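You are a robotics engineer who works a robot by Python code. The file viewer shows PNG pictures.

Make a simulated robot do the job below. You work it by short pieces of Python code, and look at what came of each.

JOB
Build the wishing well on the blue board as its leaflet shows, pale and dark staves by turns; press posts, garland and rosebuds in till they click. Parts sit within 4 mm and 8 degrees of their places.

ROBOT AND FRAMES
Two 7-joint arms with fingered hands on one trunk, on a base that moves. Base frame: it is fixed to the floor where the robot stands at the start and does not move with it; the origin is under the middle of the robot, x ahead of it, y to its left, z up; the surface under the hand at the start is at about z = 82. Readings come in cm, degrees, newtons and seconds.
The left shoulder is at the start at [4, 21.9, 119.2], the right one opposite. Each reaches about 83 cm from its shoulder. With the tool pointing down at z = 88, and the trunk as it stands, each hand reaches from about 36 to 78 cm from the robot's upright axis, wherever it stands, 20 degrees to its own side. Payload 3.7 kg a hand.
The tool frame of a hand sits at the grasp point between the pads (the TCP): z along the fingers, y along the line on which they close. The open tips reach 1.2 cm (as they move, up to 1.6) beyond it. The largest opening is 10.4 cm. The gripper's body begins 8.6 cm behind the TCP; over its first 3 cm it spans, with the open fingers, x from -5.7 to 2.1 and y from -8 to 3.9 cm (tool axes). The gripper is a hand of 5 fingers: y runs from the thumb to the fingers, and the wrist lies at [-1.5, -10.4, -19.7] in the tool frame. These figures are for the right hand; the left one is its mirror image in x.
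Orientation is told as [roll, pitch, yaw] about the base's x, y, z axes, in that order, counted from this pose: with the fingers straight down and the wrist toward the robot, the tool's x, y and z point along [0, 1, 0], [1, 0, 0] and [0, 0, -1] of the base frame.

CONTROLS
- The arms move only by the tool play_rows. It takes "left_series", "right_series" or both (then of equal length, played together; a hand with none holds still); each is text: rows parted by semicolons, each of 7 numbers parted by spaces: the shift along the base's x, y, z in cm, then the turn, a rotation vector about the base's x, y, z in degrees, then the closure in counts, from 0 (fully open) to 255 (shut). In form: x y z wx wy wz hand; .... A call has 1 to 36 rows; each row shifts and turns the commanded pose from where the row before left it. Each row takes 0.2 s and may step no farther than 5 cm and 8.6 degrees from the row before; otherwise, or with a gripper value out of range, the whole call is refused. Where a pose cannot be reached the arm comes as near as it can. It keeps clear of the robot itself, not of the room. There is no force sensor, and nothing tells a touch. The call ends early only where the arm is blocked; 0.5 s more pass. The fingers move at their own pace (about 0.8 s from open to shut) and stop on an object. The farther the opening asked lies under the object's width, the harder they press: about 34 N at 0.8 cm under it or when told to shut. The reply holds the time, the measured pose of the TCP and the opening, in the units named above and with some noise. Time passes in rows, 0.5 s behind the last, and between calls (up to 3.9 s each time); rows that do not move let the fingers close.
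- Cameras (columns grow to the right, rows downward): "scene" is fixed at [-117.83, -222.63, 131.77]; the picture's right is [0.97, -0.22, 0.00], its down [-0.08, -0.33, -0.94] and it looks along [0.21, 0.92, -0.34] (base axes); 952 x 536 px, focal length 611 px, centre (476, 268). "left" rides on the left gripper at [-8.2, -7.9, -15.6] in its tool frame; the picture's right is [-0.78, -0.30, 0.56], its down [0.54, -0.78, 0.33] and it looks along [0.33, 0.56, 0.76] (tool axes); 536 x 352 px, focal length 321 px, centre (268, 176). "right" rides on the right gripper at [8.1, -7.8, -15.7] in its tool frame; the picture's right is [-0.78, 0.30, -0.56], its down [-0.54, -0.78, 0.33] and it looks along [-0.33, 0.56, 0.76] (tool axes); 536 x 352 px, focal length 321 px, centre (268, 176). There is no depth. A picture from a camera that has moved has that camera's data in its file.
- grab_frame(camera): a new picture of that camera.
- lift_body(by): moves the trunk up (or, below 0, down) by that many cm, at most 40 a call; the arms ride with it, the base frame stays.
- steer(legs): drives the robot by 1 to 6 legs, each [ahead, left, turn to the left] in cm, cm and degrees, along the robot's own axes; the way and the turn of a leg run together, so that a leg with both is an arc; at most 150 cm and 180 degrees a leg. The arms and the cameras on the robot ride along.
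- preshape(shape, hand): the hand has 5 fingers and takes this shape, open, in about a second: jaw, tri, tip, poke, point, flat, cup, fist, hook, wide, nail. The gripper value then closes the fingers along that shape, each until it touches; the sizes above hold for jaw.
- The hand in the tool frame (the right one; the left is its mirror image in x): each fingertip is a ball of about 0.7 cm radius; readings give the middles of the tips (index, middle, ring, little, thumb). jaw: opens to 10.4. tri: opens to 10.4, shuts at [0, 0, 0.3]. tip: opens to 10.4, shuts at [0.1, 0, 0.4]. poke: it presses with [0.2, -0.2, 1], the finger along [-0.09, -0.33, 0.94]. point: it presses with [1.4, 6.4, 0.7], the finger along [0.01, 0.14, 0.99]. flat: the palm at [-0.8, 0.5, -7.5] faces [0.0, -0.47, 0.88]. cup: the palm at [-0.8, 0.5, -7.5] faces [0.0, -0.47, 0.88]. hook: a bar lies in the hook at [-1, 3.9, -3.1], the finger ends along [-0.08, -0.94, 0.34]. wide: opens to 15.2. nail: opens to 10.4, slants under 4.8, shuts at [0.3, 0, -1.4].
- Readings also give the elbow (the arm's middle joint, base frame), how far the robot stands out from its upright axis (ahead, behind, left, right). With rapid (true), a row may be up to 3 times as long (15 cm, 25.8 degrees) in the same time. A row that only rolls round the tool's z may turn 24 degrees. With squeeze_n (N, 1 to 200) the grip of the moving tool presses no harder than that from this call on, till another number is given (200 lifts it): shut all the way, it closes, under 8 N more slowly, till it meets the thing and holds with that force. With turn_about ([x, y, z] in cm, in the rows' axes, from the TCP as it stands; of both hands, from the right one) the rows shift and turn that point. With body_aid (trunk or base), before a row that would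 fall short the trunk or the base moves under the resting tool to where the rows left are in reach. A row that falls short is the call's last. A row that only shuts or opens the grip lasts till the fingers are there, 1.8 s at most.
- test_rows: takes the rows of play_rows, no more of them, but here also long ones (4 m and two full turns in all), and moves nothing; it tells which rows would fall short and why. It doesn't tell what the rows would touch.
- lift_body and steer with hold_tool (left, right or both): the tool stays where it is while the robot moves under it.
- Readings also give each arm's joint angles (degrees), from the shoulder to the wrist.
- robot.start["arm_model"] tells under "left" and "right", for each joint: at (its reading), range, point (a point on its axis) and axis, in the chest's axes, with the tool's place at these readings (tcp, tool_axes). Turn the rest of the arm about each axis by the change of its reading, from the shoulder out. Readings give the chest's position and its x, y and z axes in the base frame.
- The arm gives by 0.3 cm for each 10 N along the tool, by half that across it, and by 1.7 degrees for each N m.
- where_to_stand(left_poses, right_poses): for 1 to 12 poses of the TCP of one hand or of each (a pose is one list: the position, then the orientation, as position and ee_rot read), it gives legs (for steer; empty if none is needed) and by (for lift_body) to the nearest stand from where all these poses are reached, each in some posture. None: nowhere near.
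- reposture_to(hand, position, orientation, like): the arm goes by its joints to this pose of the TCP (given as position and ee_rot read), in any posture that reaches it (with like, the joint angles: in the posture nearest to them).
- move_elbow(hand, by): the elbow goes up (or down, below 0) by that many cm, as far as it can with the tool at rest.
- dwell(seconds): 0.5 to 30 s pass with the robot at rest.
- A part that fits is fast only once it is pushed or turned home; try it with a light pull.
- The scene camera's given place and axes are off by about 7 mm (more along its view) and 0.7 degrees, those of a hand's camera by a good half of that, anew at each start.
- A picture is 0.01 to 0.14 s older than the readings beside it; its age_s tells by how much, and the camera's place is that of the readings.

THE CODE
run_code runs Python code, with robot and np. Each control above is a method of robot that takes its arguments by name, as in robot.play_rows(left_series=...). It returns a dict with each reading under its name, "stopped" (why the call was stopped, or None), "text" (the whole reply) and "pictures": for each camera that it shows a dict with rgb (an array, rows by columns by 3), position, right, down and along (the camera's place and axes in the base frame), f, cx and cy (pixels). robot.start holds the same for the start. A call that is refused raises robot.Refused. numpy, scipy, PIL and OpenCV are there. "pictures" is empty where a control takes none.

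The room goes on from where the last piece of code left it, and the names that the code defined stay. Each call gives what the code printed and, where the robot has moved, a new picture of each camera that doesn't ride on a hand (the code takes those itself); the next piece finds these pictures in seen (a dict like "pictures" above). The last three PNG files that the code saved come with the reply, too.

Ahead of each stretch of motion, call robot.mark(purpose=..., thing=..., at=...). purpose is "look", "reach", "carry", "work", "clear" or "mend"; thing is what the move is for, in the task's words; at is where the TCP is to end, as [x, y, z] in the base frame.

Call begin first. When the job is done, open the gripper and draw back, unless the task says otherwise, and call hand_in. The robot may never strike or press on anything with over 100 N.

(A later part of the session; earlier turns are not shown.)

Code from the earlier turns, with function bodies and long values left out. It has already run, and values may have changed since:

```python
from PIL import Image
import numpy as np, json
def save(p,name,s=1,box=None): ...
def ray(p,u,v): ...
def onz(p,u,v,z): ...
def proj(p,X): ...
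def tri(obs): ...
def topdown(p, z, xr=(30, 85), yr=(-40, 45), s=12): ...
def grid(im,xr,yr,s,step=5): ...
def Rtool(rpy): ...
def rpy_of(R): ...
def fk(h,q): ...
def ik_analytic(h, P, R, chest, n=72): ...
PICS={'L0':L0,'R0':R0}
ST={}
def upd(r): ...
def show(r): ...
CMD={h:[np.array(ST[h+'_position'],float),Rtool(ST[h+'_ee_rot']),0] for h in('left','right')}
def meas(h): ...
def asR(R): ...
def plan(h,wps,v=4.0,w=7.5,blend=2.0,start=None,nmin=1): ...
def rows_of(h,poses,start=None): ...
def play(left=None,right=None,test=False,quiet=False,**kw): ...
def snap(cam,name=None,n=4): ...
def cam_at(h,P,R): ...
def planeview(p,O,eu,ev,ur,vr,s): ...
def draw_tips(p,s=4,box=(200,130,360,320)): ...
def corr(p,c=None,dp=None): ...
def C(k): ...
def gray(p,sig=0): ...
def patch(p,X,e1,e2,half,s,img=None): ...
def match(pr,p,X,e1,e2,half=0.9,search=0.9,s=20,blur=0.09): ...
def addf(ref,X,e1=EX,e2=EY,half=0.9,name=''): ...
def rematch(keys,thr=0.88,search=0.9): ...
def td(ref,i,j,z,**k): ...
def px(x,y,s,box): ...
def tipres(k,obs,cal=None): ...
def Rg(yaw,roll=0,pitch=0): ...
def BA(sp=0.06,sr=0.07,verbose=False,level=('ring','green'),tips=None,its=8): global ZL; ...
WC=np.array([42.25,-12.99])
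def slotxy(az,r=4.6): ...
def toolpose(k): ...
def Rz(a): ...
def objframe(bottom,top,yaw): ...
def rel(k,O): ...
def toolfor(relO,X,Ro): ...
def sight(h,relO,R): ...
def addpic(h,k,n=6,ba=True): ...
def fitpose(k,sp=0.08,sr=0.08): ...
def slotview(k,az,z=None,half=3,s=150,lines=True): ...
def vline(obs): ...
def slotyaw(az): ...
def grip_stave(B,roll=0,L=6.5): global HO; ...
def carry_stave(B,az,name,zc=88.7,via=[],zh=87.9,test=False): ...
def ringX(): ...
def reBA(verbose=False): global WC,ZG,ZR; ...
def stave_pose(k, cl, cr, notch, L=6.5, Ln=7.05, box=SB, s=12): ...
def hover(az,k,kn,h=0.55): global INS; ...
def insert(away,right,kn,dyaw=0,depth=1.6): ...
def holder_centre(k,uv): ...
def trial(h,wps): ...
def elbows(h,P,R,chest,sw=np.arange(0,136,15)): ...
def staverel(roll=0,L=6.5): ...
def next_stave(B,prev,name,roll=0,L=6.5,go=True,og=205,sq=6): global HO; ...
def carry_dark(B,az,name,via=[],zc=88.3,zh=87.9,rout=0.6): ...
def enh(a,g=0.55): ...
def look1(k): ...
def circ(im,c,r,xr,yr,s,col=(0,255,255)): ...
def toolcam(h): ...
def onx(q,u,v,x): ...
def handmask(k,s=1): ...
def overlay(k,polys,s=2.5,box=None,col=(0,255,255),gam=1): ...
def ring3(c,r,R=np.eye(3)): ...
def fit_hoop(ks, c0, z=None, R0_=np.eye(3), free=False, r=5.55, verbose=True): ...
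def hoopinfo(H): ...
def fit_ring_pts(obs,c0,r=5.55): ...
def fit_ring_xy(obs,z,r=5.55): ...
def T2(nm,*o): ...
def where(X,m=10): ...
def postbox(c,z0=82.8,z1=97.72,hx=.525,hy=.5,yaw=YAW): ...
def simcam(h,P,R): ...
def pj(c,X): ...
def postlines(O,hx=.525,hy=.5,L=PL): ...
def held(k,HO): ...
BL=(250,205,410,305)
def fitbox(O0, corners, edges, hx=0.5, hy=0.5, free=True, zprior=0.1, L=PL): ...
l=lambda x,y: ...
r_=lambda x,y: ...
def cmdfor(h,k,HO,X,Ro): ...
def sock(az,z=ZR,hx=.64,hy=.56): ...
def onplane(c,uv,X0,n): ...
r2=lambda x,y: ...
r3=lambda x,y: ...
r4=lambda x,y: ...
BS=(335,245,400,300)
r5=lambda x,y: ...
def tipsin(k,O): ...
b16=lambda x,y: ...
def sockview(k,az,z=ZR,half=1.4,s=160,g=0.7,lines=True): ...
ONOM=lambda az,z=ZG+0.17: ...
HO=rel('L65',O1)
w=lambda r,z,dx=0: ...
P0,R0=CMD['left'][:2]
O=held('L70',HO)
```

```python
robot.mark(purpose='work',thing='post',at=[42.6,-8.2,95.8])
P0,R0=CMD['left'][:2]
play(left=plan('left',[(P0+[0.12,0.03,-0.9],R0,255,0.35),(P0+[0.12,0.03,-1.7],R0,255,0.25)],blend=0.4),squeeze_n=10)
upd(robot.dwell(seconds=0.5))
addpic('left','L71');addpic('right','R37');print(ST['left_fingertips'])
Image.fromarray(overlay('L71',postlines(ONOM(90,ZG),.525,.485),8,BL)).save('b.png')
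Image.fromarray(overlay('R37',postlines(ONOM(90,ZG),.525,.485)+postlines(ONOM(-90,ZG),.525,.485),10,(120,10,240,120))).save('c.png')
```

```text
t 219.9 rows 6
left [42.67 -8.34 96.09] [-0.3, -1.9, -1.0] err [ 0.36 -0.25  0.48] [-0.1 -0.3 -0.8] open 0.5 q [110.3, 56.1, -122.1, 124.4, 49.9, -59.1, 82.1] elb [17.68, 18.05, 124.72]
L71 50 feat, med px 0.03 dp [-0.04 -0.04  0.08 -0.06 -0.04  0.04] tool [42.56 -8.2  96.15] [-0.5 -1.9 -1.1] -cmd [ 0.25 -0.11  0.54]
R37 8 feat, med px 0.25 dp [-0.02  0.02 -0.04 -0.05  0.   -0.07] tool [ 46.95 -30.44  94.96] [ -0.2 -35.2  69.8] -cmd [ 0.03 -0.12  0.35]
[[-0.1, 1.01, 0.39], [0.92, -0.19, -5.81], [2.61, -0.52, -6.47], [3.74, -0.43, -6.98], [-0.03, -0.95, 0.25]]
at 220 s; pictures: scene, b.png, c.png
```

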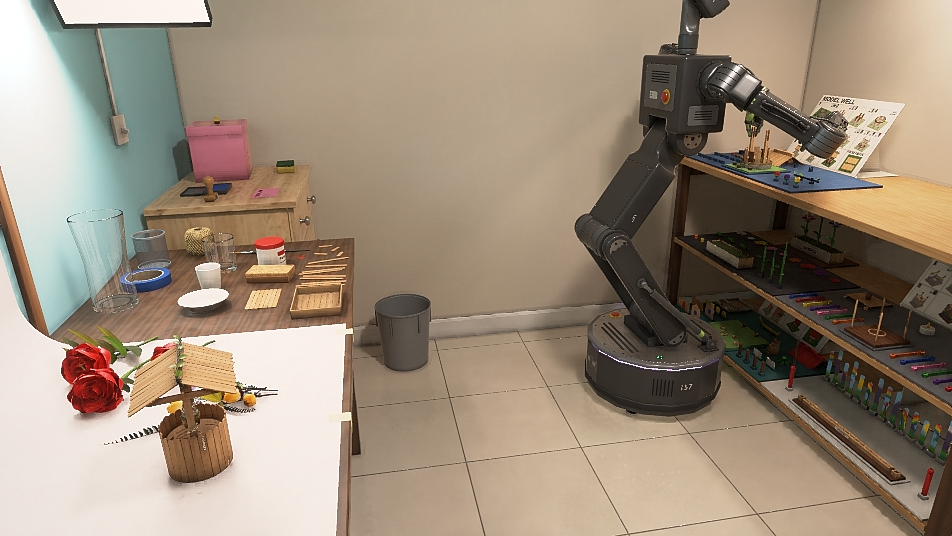

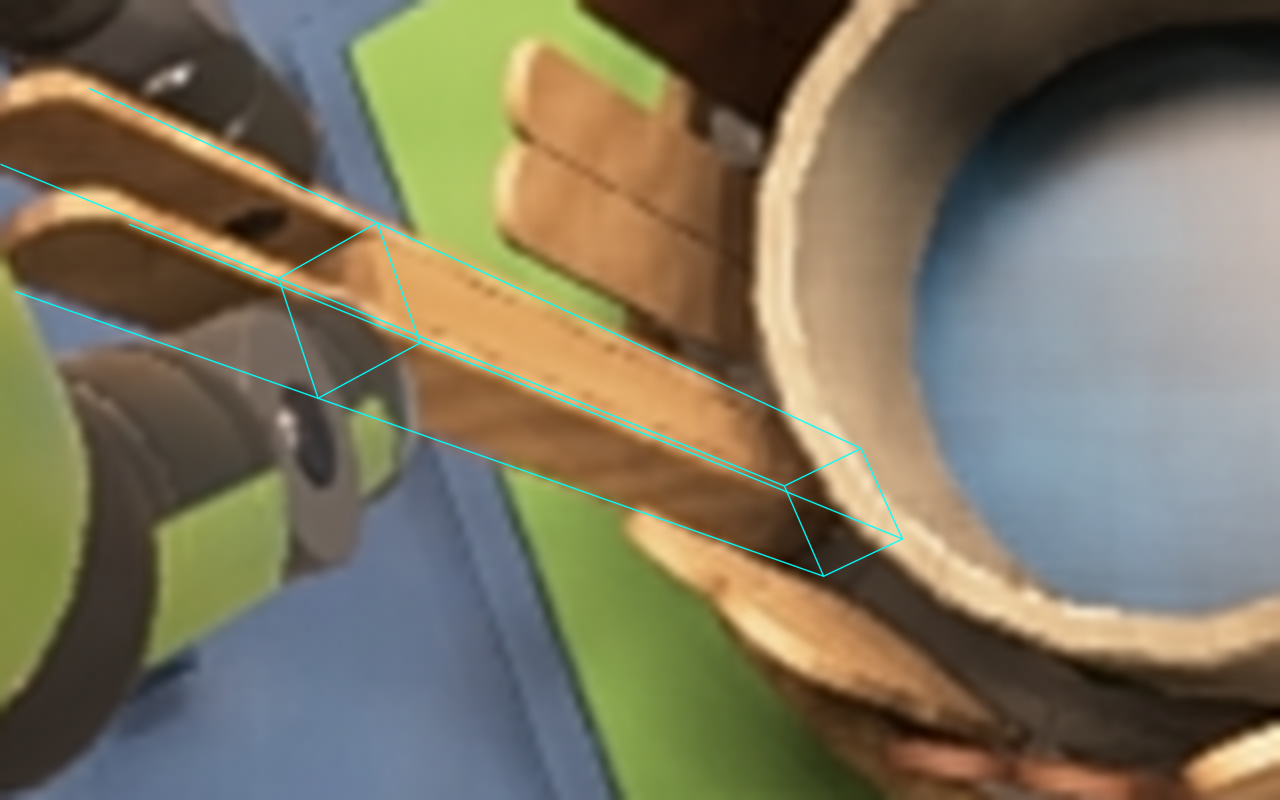

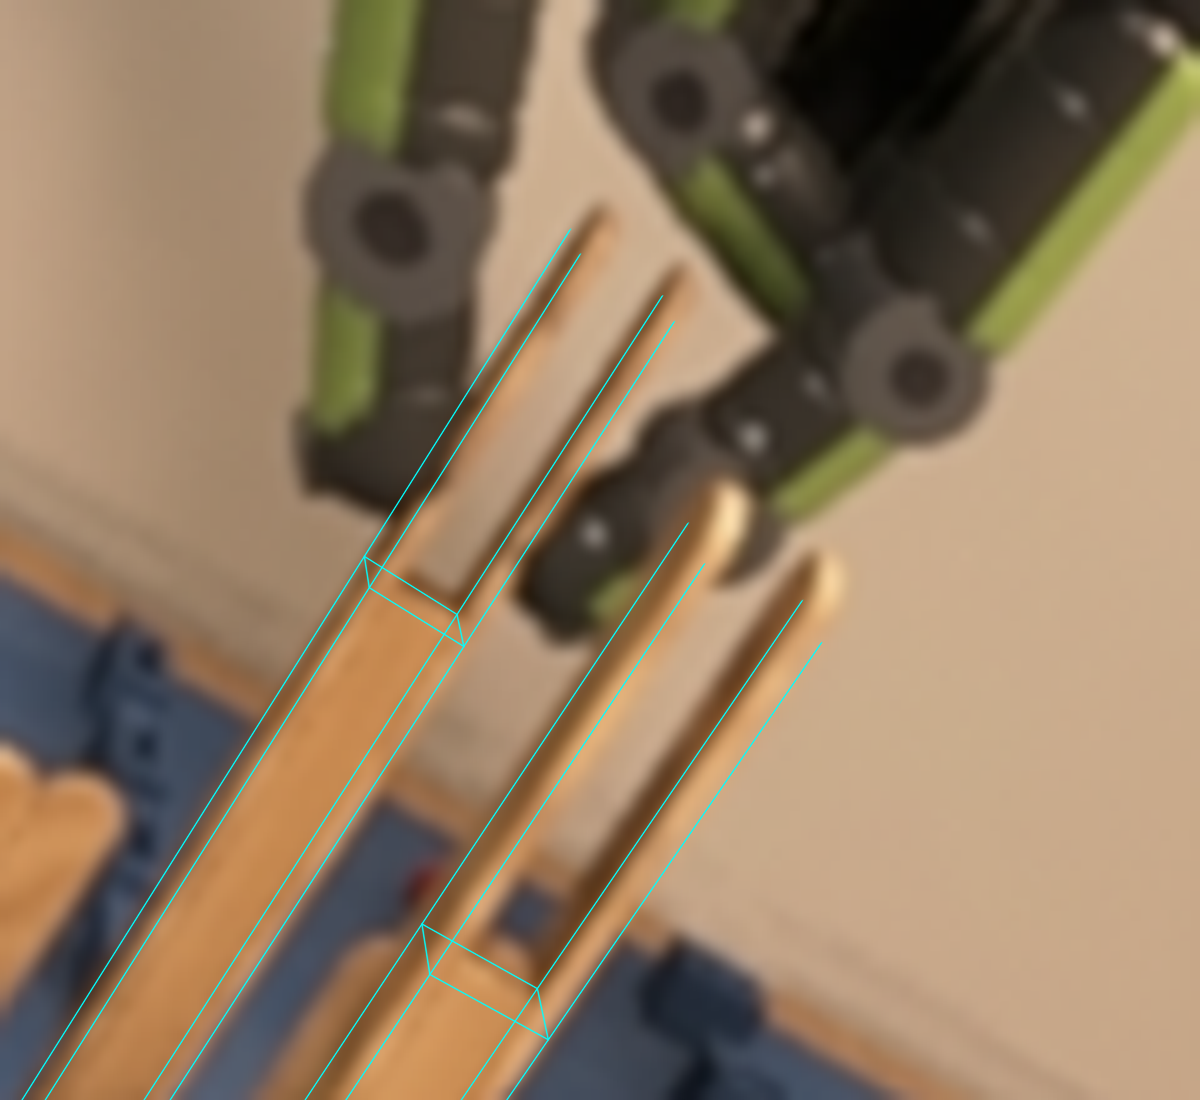

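```python
P0,R0=CMD['left'][:2]
play(left=plan('left',[(P0+[0,0,0.55],R0,255,0.3)],blend=0.2),quiet=True)
play(left=plan('left',[(P0+[0,0,1.2],R0,255,0.22)],blend=0.2),squeeze_n=3)
upd(robot.dwell(seconds=0.5))
addpic('left','L72');addpic('right','R38');print(ST['left_fingertips'])
bb=(140,15,220,95)
ims=[overlay(k,postlines(ONOM(90,ZG),.52,.485),8,bb) for k in ('R37','R38')]
Image.fromarray(np.hstack(ims)).save('a.png')
Image.fromarray(overlay('L72',postlines(ONOM(90,ZG),.52,.485),8,BL)).save('b.png')
```

```text
t 222.3 rows 4
left [42.63 -8.23 96.73] [-0.3, -1.7, -1.1] err [ 0.32 -0.14 -0.08] [-0.1 -0.1 -0.9] open 0.46 q [111.2, 56.3, -121.5, 124.6, 51.7, -59.8, 81.1] elb [17.57, 18.01, 125.26]
L72 52 feat, med px 0.04 dp [ 0.01 -0.02  0.04 -0.01 -0.03 -0.02] tool [42.54 -8.17 96.79] [-0.4 -1.6 -1. ] -cmd [ 0.24 -0.08 -0.03]
R38 9 feat, med px 0.15 dp [-0.02  0.04  0.06 -0.03 -0.04  0.01] tool [ 47.01 -30.41  94.89] [ -0.2 -35.2  69.8] -cmd [ 0.09 -0.09  0.27]
[[-0.09, 1.08, 0.57], [0.88, -0.29, -5.45], [2.56, -0.68, -6.19], [3.59, -0.72, -6.73], [0.0, -1.12, 0.21]]
at 223 s; pictures: scene, a.png, b.png
```

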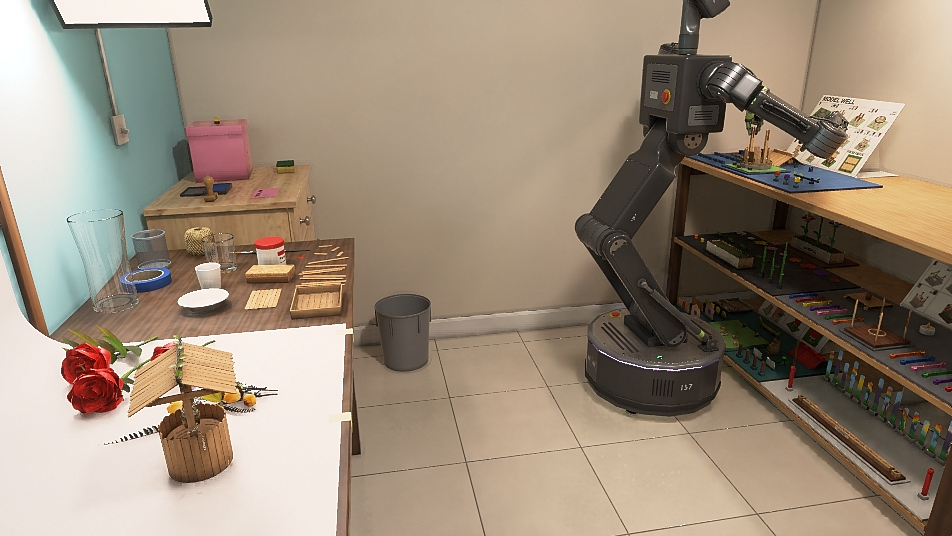

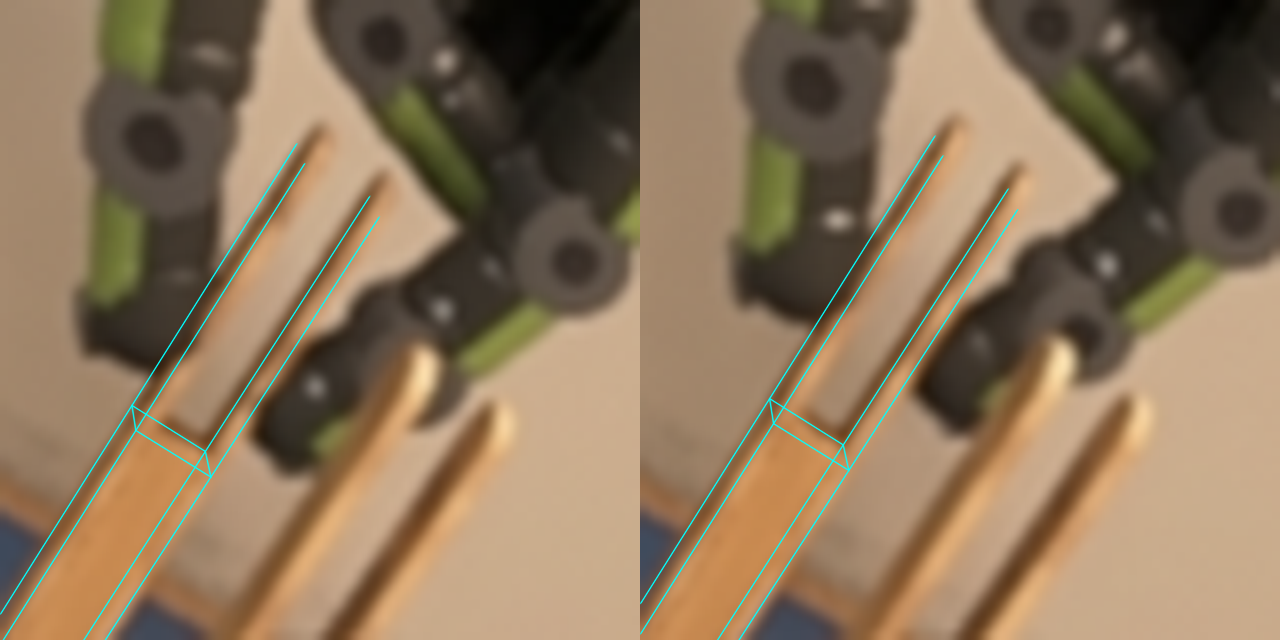

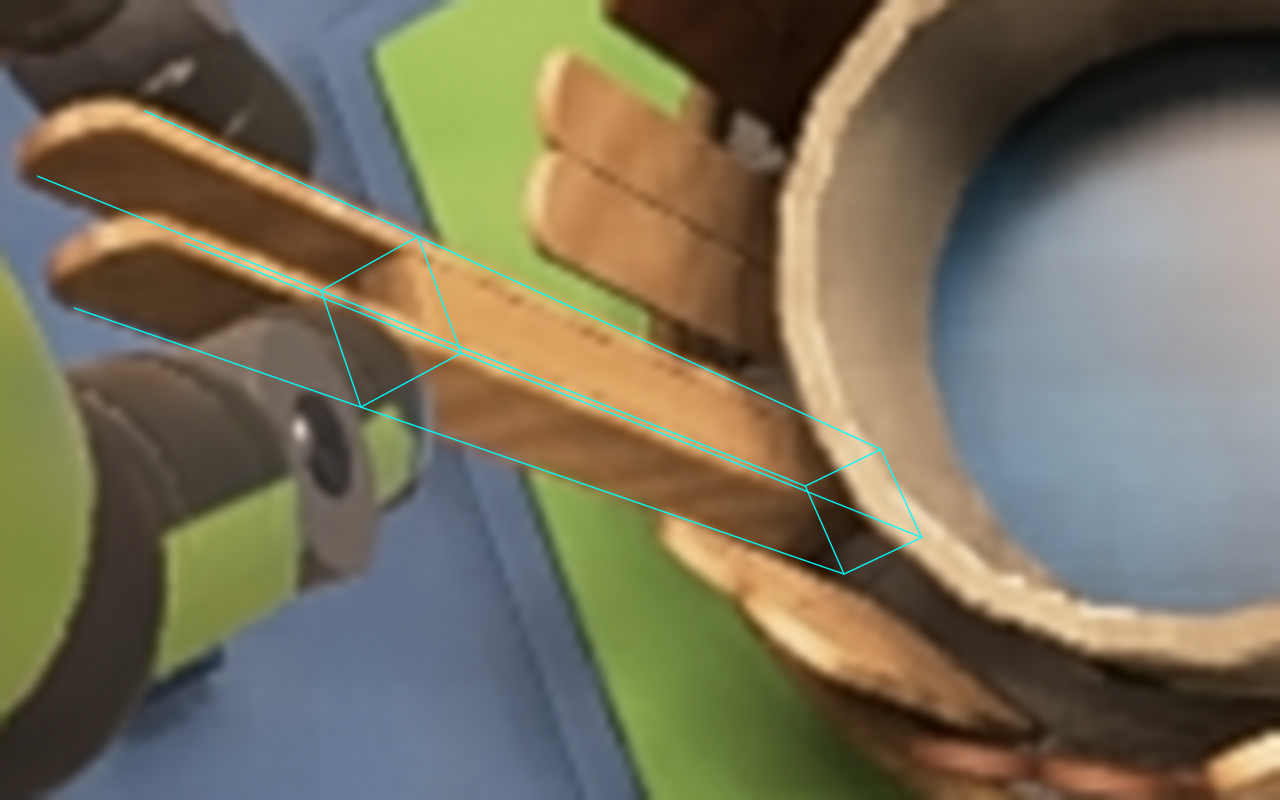

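```python
print(where([51.6,10.7,83.3],m=30))
xr,yr,s=(47,57),(2,20),70
ims=[grid(topdown(C(k),83.3,xr,yr,s),xr,yr,s,1) for k in ('L47','L63')]
Image.fromarray(np.vstack(ims)).save('a.png')
save(PICS['L48'],'b.png',6,(340,250,536,352))
```

```text
L1(325,249 d37) L3(207,270 d39) L3b(206,270 d39) L4(238,245 d32) L5(216,241 d29) L7(146,297 d37) L8(131,297 d35) L9(240,177 d36) L10(239,178 d36) G3(255,147 d32) L14(275,127 d40) L15(262,120 d38) L16(254,112 d37) L17(269,126 d39) L18(269,127 d39) G4(286,125 d30) L19(264,81 d45) L20(259,73 d44) L21(253,62 d42) G5(328,101 d29) L22(165,232 d43) L23(181,171 d44) L24(171,163 d42) G6(366,80 d27) L28(283,233 d30) G7(257,220 d27) G8(297,196 d25) L32(196,214 d40) L33(184,194 d39) L34(174,191 d37) G9(347,173 d24) L35(192,152 d46) L36(188,149 d45) L37(180,144 d44) G10(398,146 d22) L41(266,313 d33) L42(266,314 d33) R12(325,124 d42) L43(266,314 d33) R13(351,112 d39) L44(266,314 d33) R14(287,59 d51) L45(266,314 d33) R15(287,59 d51) L46(266,314 d33) R16(163,112 d55) R17(163,112 d55) L49(198,307 d49) R18(163,112 d55) L50(160,299 d44) R19(163,112 d55) L51(166,298 d45) R20(163,112 d55) L52(161,302 d44) R21(163,112 d55) L53(161,302 d44) R22(163,112 d55) L54(152,304 d43) R23(163,112 d55) L55(151,308 d43) R24(163,112 d55) L56(146,308 d42) R25(163,112 d55) L57(147,307 d42) R26(163,112 d55) L58(147,307 d42) R27(163,112 d55) L59(143,308 d42) R28(163,112 d55) L60(135,305 d41) R29(163,112 d55) L61(135,306 d41) R30(163,112 d55) L62(139,305 d42) R31(163,112 d55) L63(499,303 d25) R32(163,112 d55) L64(498,301 d21) L65(233,280 d45) R33(163,112 d55) L66(204,274 d41) R34(163,112 d55) L67(202,274 d40) L68(201,273 d41) L69(201,273 d41) R35(163,112 d55) L70(198,272 d40) R36(163,112 d55) L71(192,272 d39) R37(163,112 d55) L72(195,272 d40) R38(163,112 d55)
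at 223 s; pictures: a.png, b.png
```

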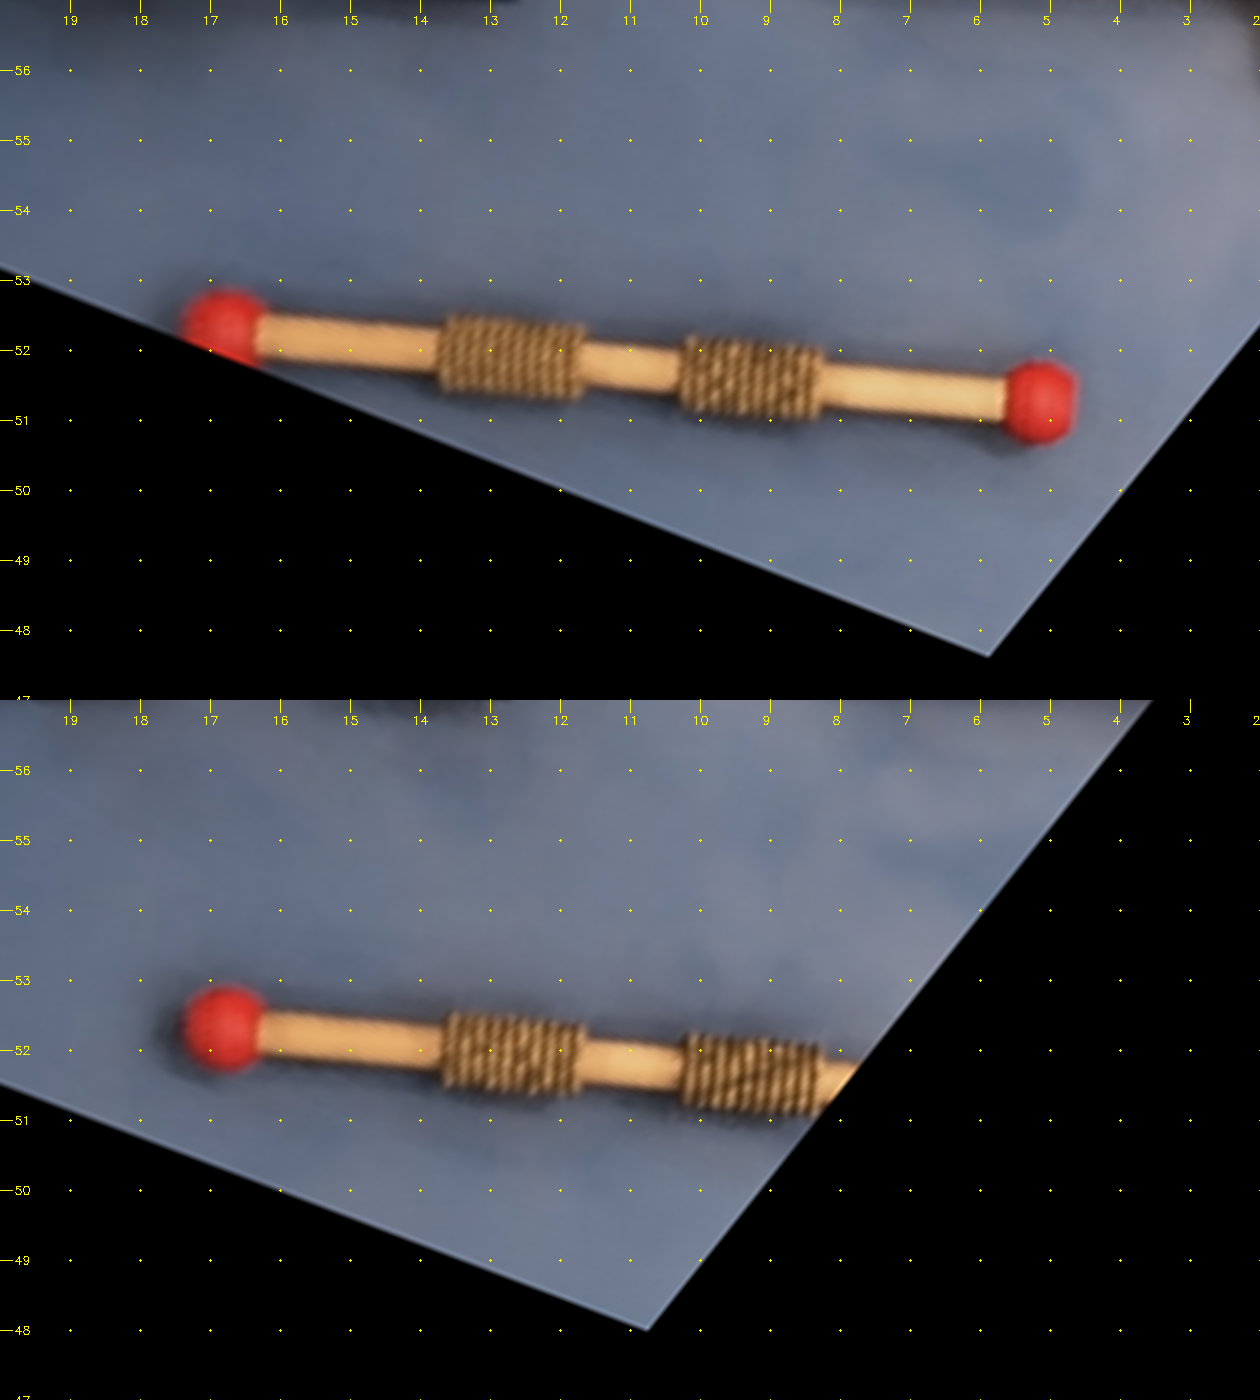

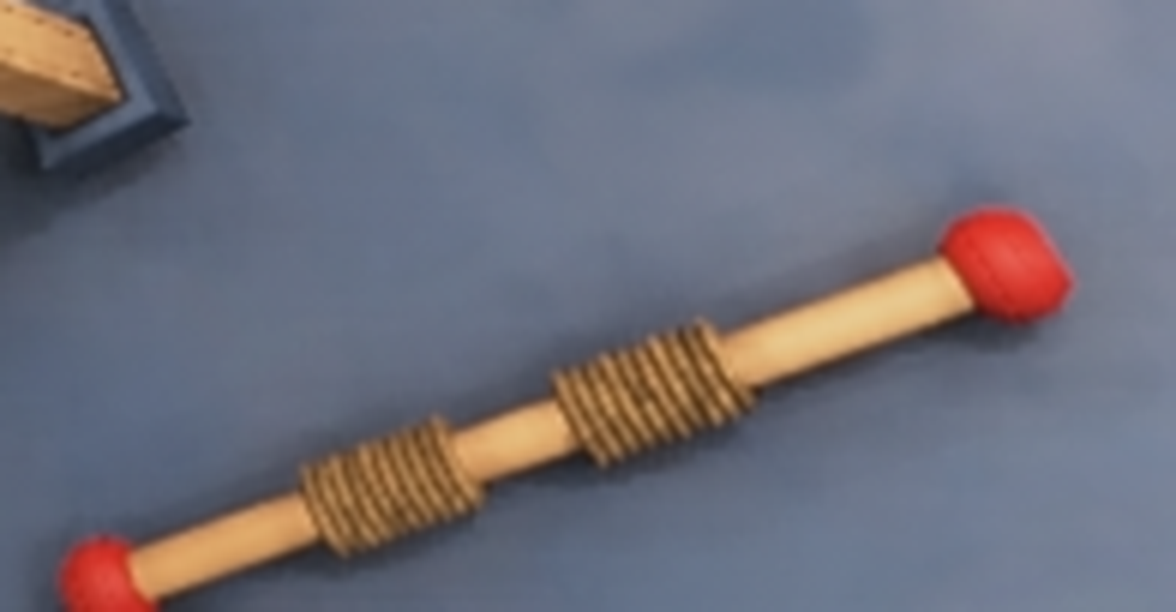

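```python
chest=np.array(ST['chest position'])
for P in ((47,2,96),(51.8,11,88),(51.8,11,84)): print(elbows('left',P,Rg(-5),chest))
robot.mark(purpose='clear',thing='post',at=[42.6,-8.2,100.6])
P0,R0=CMD['left'][:2]
play(left=[[P0,R0,180]],quiet=True)
robot.mark(purpose='reach',thing='windlass',at=[51.8,10.95,84.0])
R=Rg(-4.4)
wps=[(P0+[0,0,4.0],R0,180,2.0),((44,-4,101),Rg(-2),180,3),((50.5,9,93),R,185,4),((51.6,11.15,87.5),R,190,3)]
trial('left',wps)
play(left=plan('left',wps,blend=2))
upd(robot.dwell(seconds=0.5))
addpic('left','L73');addpic('right','R39');print(ST['stands out'],ST['left_fingertips'])
save(PICS['L73'],'a.png',2.5)
Image.fromarray(grid(topdown(C('L73'),83.38,xr,yr,s),xr,yr,s,1)).save('b.png')
Image.fromarray(overlay('R39',postlines(ONOM(90,ZG),.525,.485)+postlines(ONOM(-90,ZG),.525,.485),6,(60,10,260,190))).save('c.png')
```

```text
d 39 0:(y-1.5 z93 j102) 15:(y4.3 z94 j98) 30:(y9.7 z97 j92) 45:(y14.5 z100 j84) 60:(y18.1 z105 j75) 75:(y20.5 z111 j66) 90:(y21.4 z117 j55) 105:(y20.8 z123 j44) 120:(y18.8 z128 j33) 135:(y15.4 z133 j21)
d 48 0:(y1.7 z94 j83) 15:(y6.1 z95 j79) 30:(y10.4 z97 j74) 45:(y14.2 z100 j67) 60:(y17.3 z104 j60) 75:(y19.4 z108 j51) 90:(y20.5 z113 j42) 105:(y20.5 z117 j33) 120:(y19.3 z122 j23) 135:(y17.0 z125 j14)
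d 49 0:(y1.2 z93 j77) 15:(y5.4 z94 j73) 30:(y9.6 z96 j68) 45:(y13.3 z98 j62) 60:(y16.4 z102 j55) 75:(y18.6 z106 j47) 90:(y19.8 z110 j38) 105:(y19.9 z115 j30) 120:(y18.9 z119 j20) 135:(y16.9 z123 j11)
every row is in reach

t 227.6 rows 11
left [51.72 10.78 87.5 ] [-0.2, -0.1, -5.2] err [ 0.12 -0.37  0.  ] [-0.2 -0.1 -0.8] open 2.68 q [96.3, 63.3, -121.3, 84.3, 79.1, -29.4, 25.9] elb [15.53, 20.27, 119.84]
L73 4 feat, med px 0.45 dp [ 0.02 -0.01 -0.12 -0.   -0.01 -0.1 ] tool [51.77 10.87 87.4 ] [-0.3 -0.1 -5.3] -cmd [ 0.17 -0.28 -0.1 ]
R39 7 feat, med px 0.16 dp [-0.04 -0.02 -0.01  0.    0.04 -0.08] tool [ 46.98 -30.36  94.93] [ -0.3 -35.1  69.9] -cmd [ 0.06 -0.04  0.31]
[60.6, 32.4, 56.4, 48.2] [[-0.03, 2.14, 0.45], [0.92, -0.4, -4.75], [2.49, -0.69, -5.62], [3.6, -0.76, -6.23], [0.02, -2.17, 0.31]]
at 228 s; pictures: scene, a.png, b.png, c.png
```

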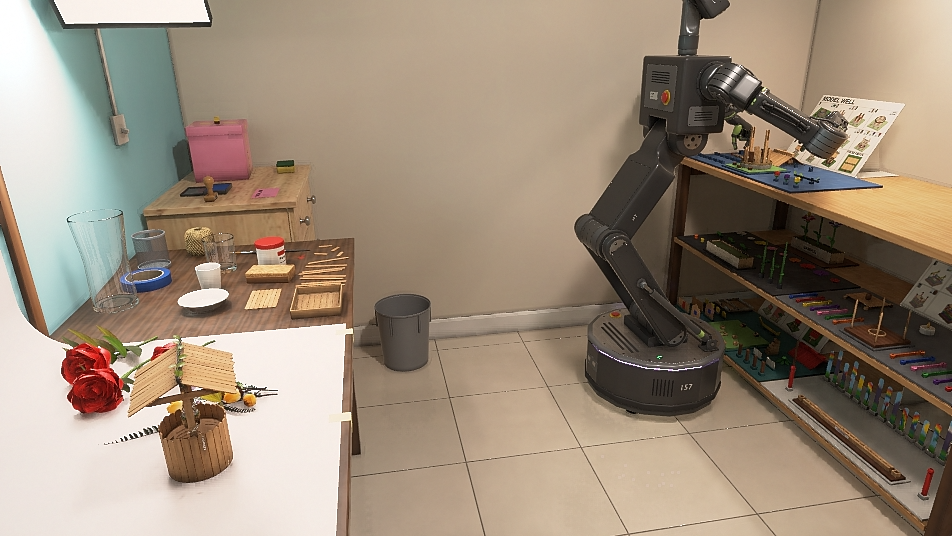

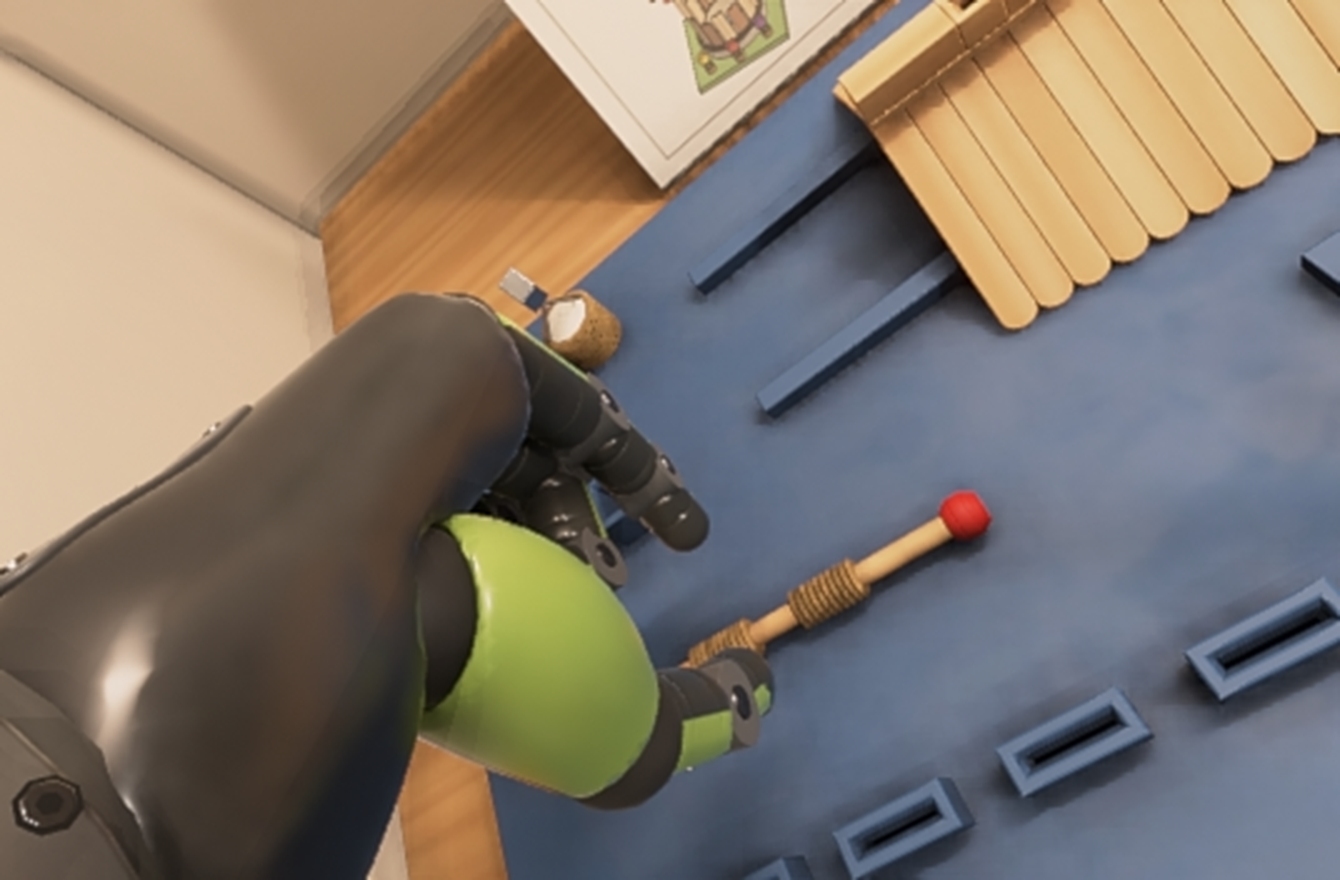

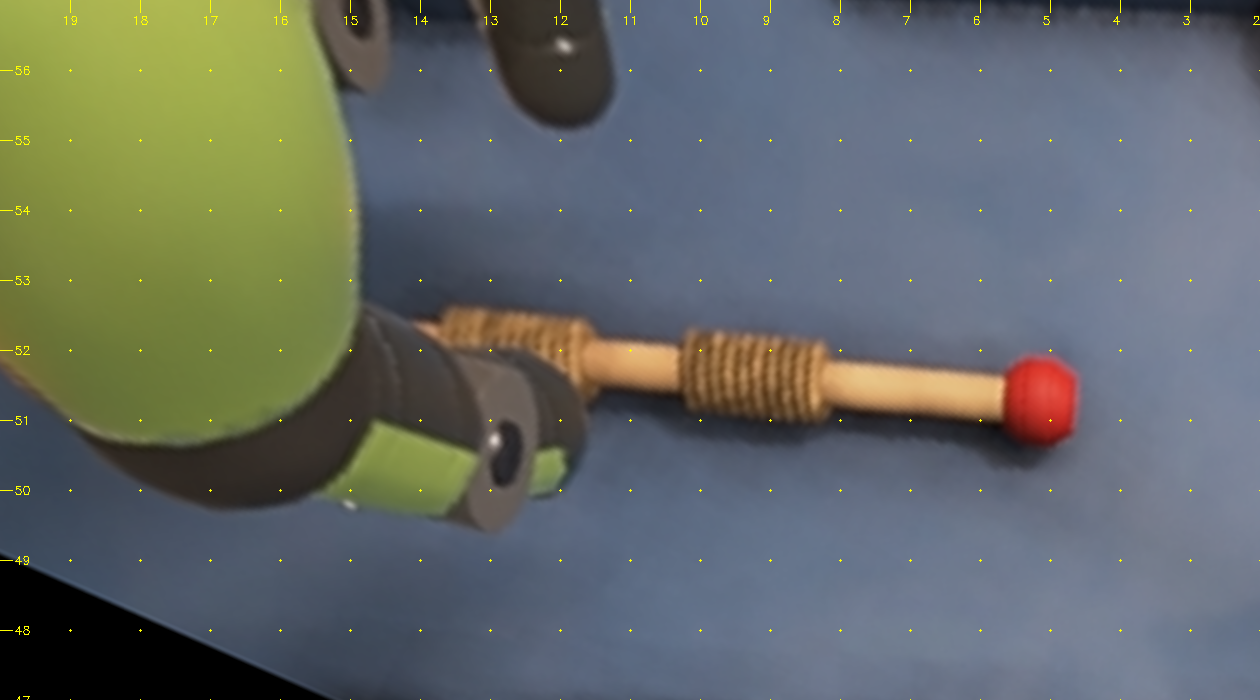

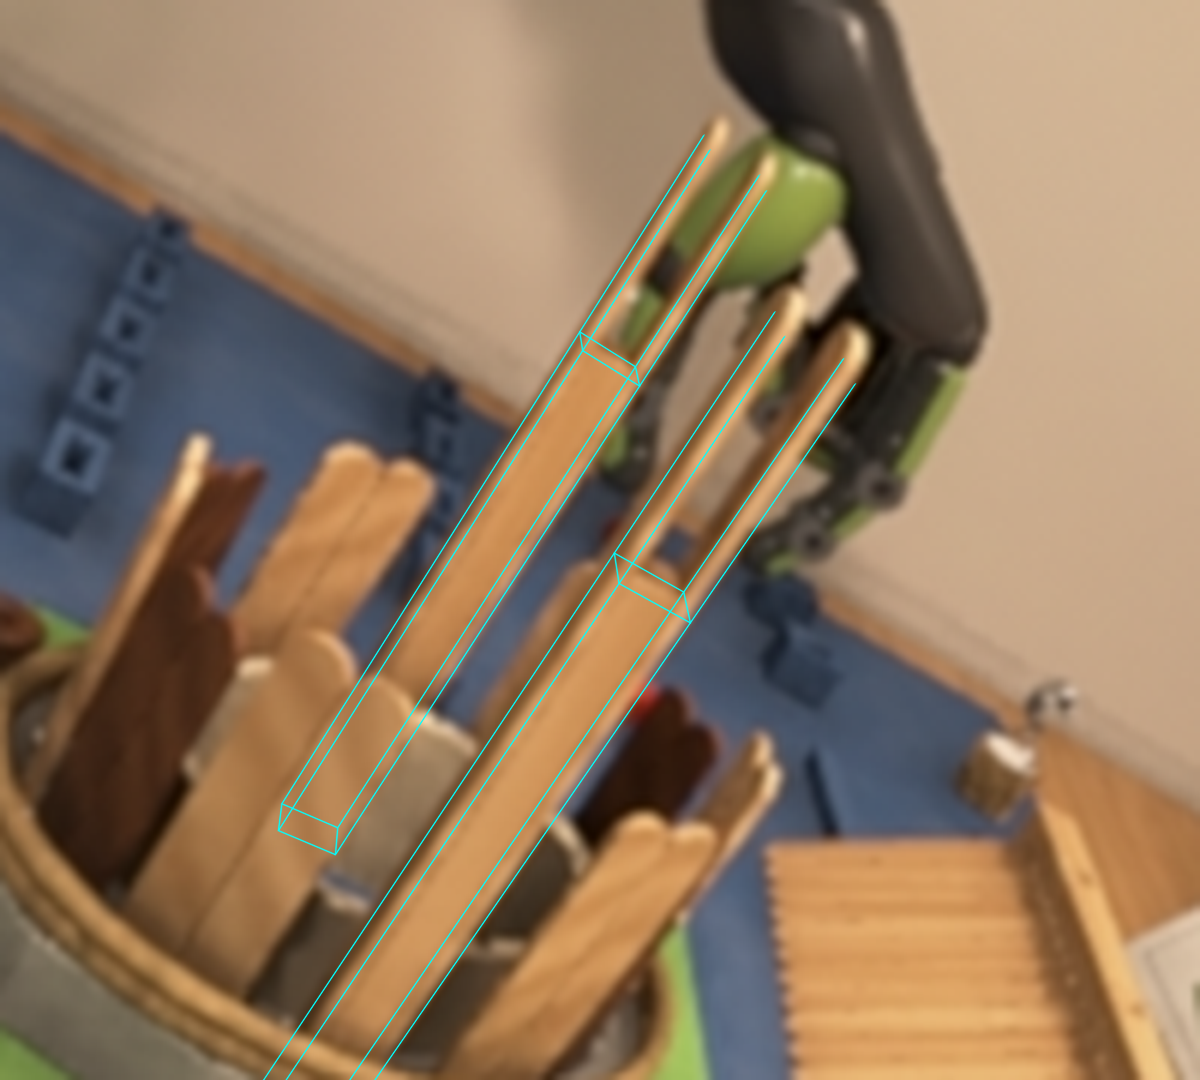

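```python
R=Rg(-4.4);P=np.array([51.66,11.24,83.98])
pl=plan('left',[(P+[0,0,0.8],R,200,1.6),(P,R,205,0.6)],blend=1)
play(left=pl)
addpic('left','L74');print(ST['left_fingertips'])
save(PICS['L74'],'a.png',7,(240,180,420,300))
play(left=[[P,R,255]],squeeze_n=5)
addpic('left','L75');print(ST['left_fingertips'])
save(PICS['L75'],'b.png',7,(240,180,420,300))
```

```text
t 229.2 rows 4
left [51.98 10.9  84.21] [-0.2, -0.2, -5.2] err [ 0.32 -0.34  0.23] [-0.2 -0.2 -0.8] open 2.15 q [91.0, 60.9, -121.1, 80.5, 77.9, -24.8, 26.9] elb [16.43, 19.38, 118.12]
L74 4 feat, med px 0.39 dp [ 0.04 -0.06 -0.04 -0.02 -0.03 -0.08] tool [52.01 10.94 84.02] [-0.3 -0.2 -5.3] -cmd [ 0.35 -0.3   0.04]
[[0.07, 1.65, 0.39], [0.83, -0.39, -4.71], [2.51, -0.74, -5.56], [3.6, -0.76, -6.23], [0.01, -1.86, 0.25]]
t 230.1 rows 1
left [52.23 10.84 84.24] [-0.2, -0.6, -5.2] err [ 0.57 -0.4   0.26] [-0.2 -0.6 -0.8] open 0.0 q [91.0, 60.9, -121.0, 80.5, 77.6, -24.5, 27.2] elb [16.79, 19.44, 118.47]
L75 3 feat, med px 0.34 dp [ 0.28 -0.04 -0.37 -0.01 -0.02 -0.06] tool [52.41 10.88 83.89] [-0.3 -0.6 -5.4] -cmd [ 0.75 -0.36 -0.09]
[[-0.12, 1.06, 0.6], [0.83, -0.39, -4.71], [2.51, -0.74, -5.56], [3.6, -0.76, -6.23], [-0.02, -0.74, 0.31]]
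at 230 s; pictures: scene, a.png, b.png
```

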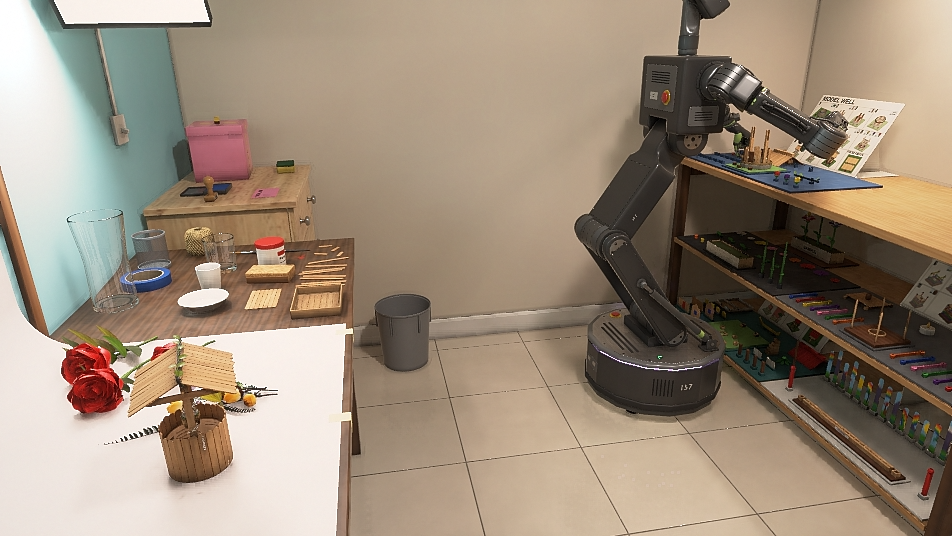

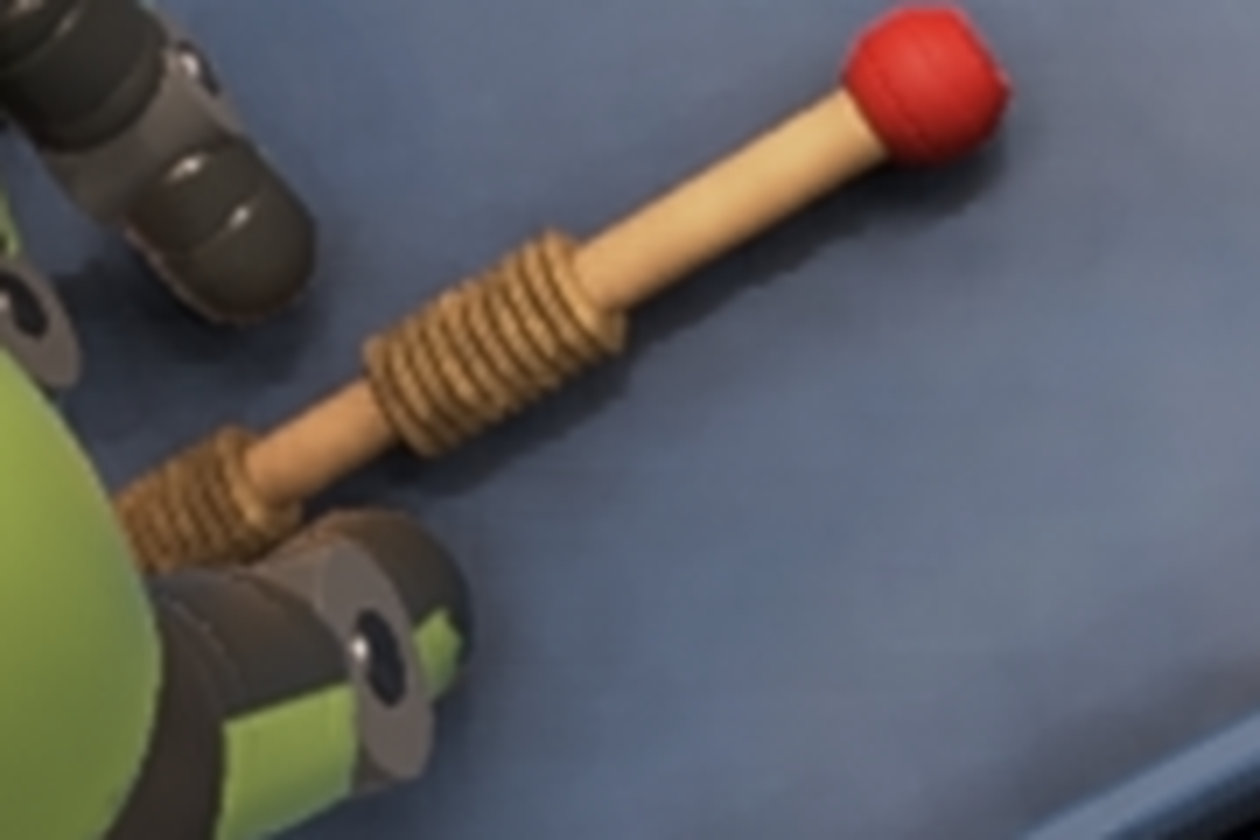

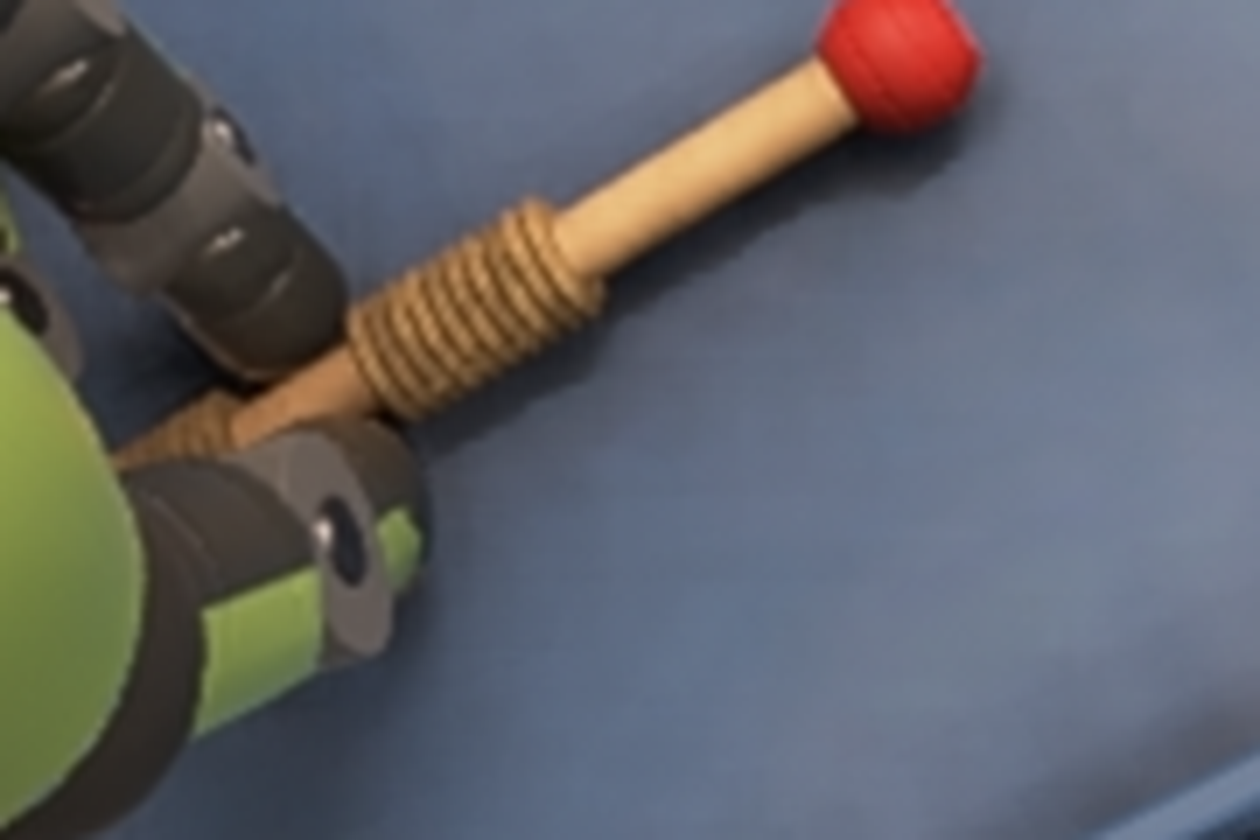

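```python
robot.mark(purpose='carry',thing='windlass',at=[float(WC[0]),float(WC[1]),95.5])
P,R=CMD['left'][:2]
pl=[[P+[0,0,z],R,255] for z in (0.15,0.25,0.35,0.9,1.7,2.5)]
play(left=pl)
upd(robot.dwell(seconds=0.5))
addpic('left','L76');print(ST['left_fingertips'])
save(PICS['L76'],'b.png',7,(240,160,420,300))
```

```text
t 231.7 rows 6
left [51.83 10.97 86.33] [-0.3, -0.2, -5.1] err [ 0.17 -0.27 -0.15] [-0.3 -0.2 -0.7] open 0.0 q [93.7, 62.8, -120.0, 82.9, 78.7, -28.2, 25.7] elb [15.91, 19.99, 118.77]
L76 3 feat, med px 0.43 dp [ 0.24 -0.1  -0.42 -0.02 -0.02 -0.09] tool [52.09 11.   86.03] [-0.3 -0.2 -5.3] -cmd [ 0.43 -0.24 -0.45]
[[-0.22, 0.29, 0.39], [0.88, -0.33, -5.74], [2.46, -0.53, -6.46], [3.75, -0.68, -6.88], [0.03, -0.33, 0.29]]
at 232 s; pictures: scene, b.png
```

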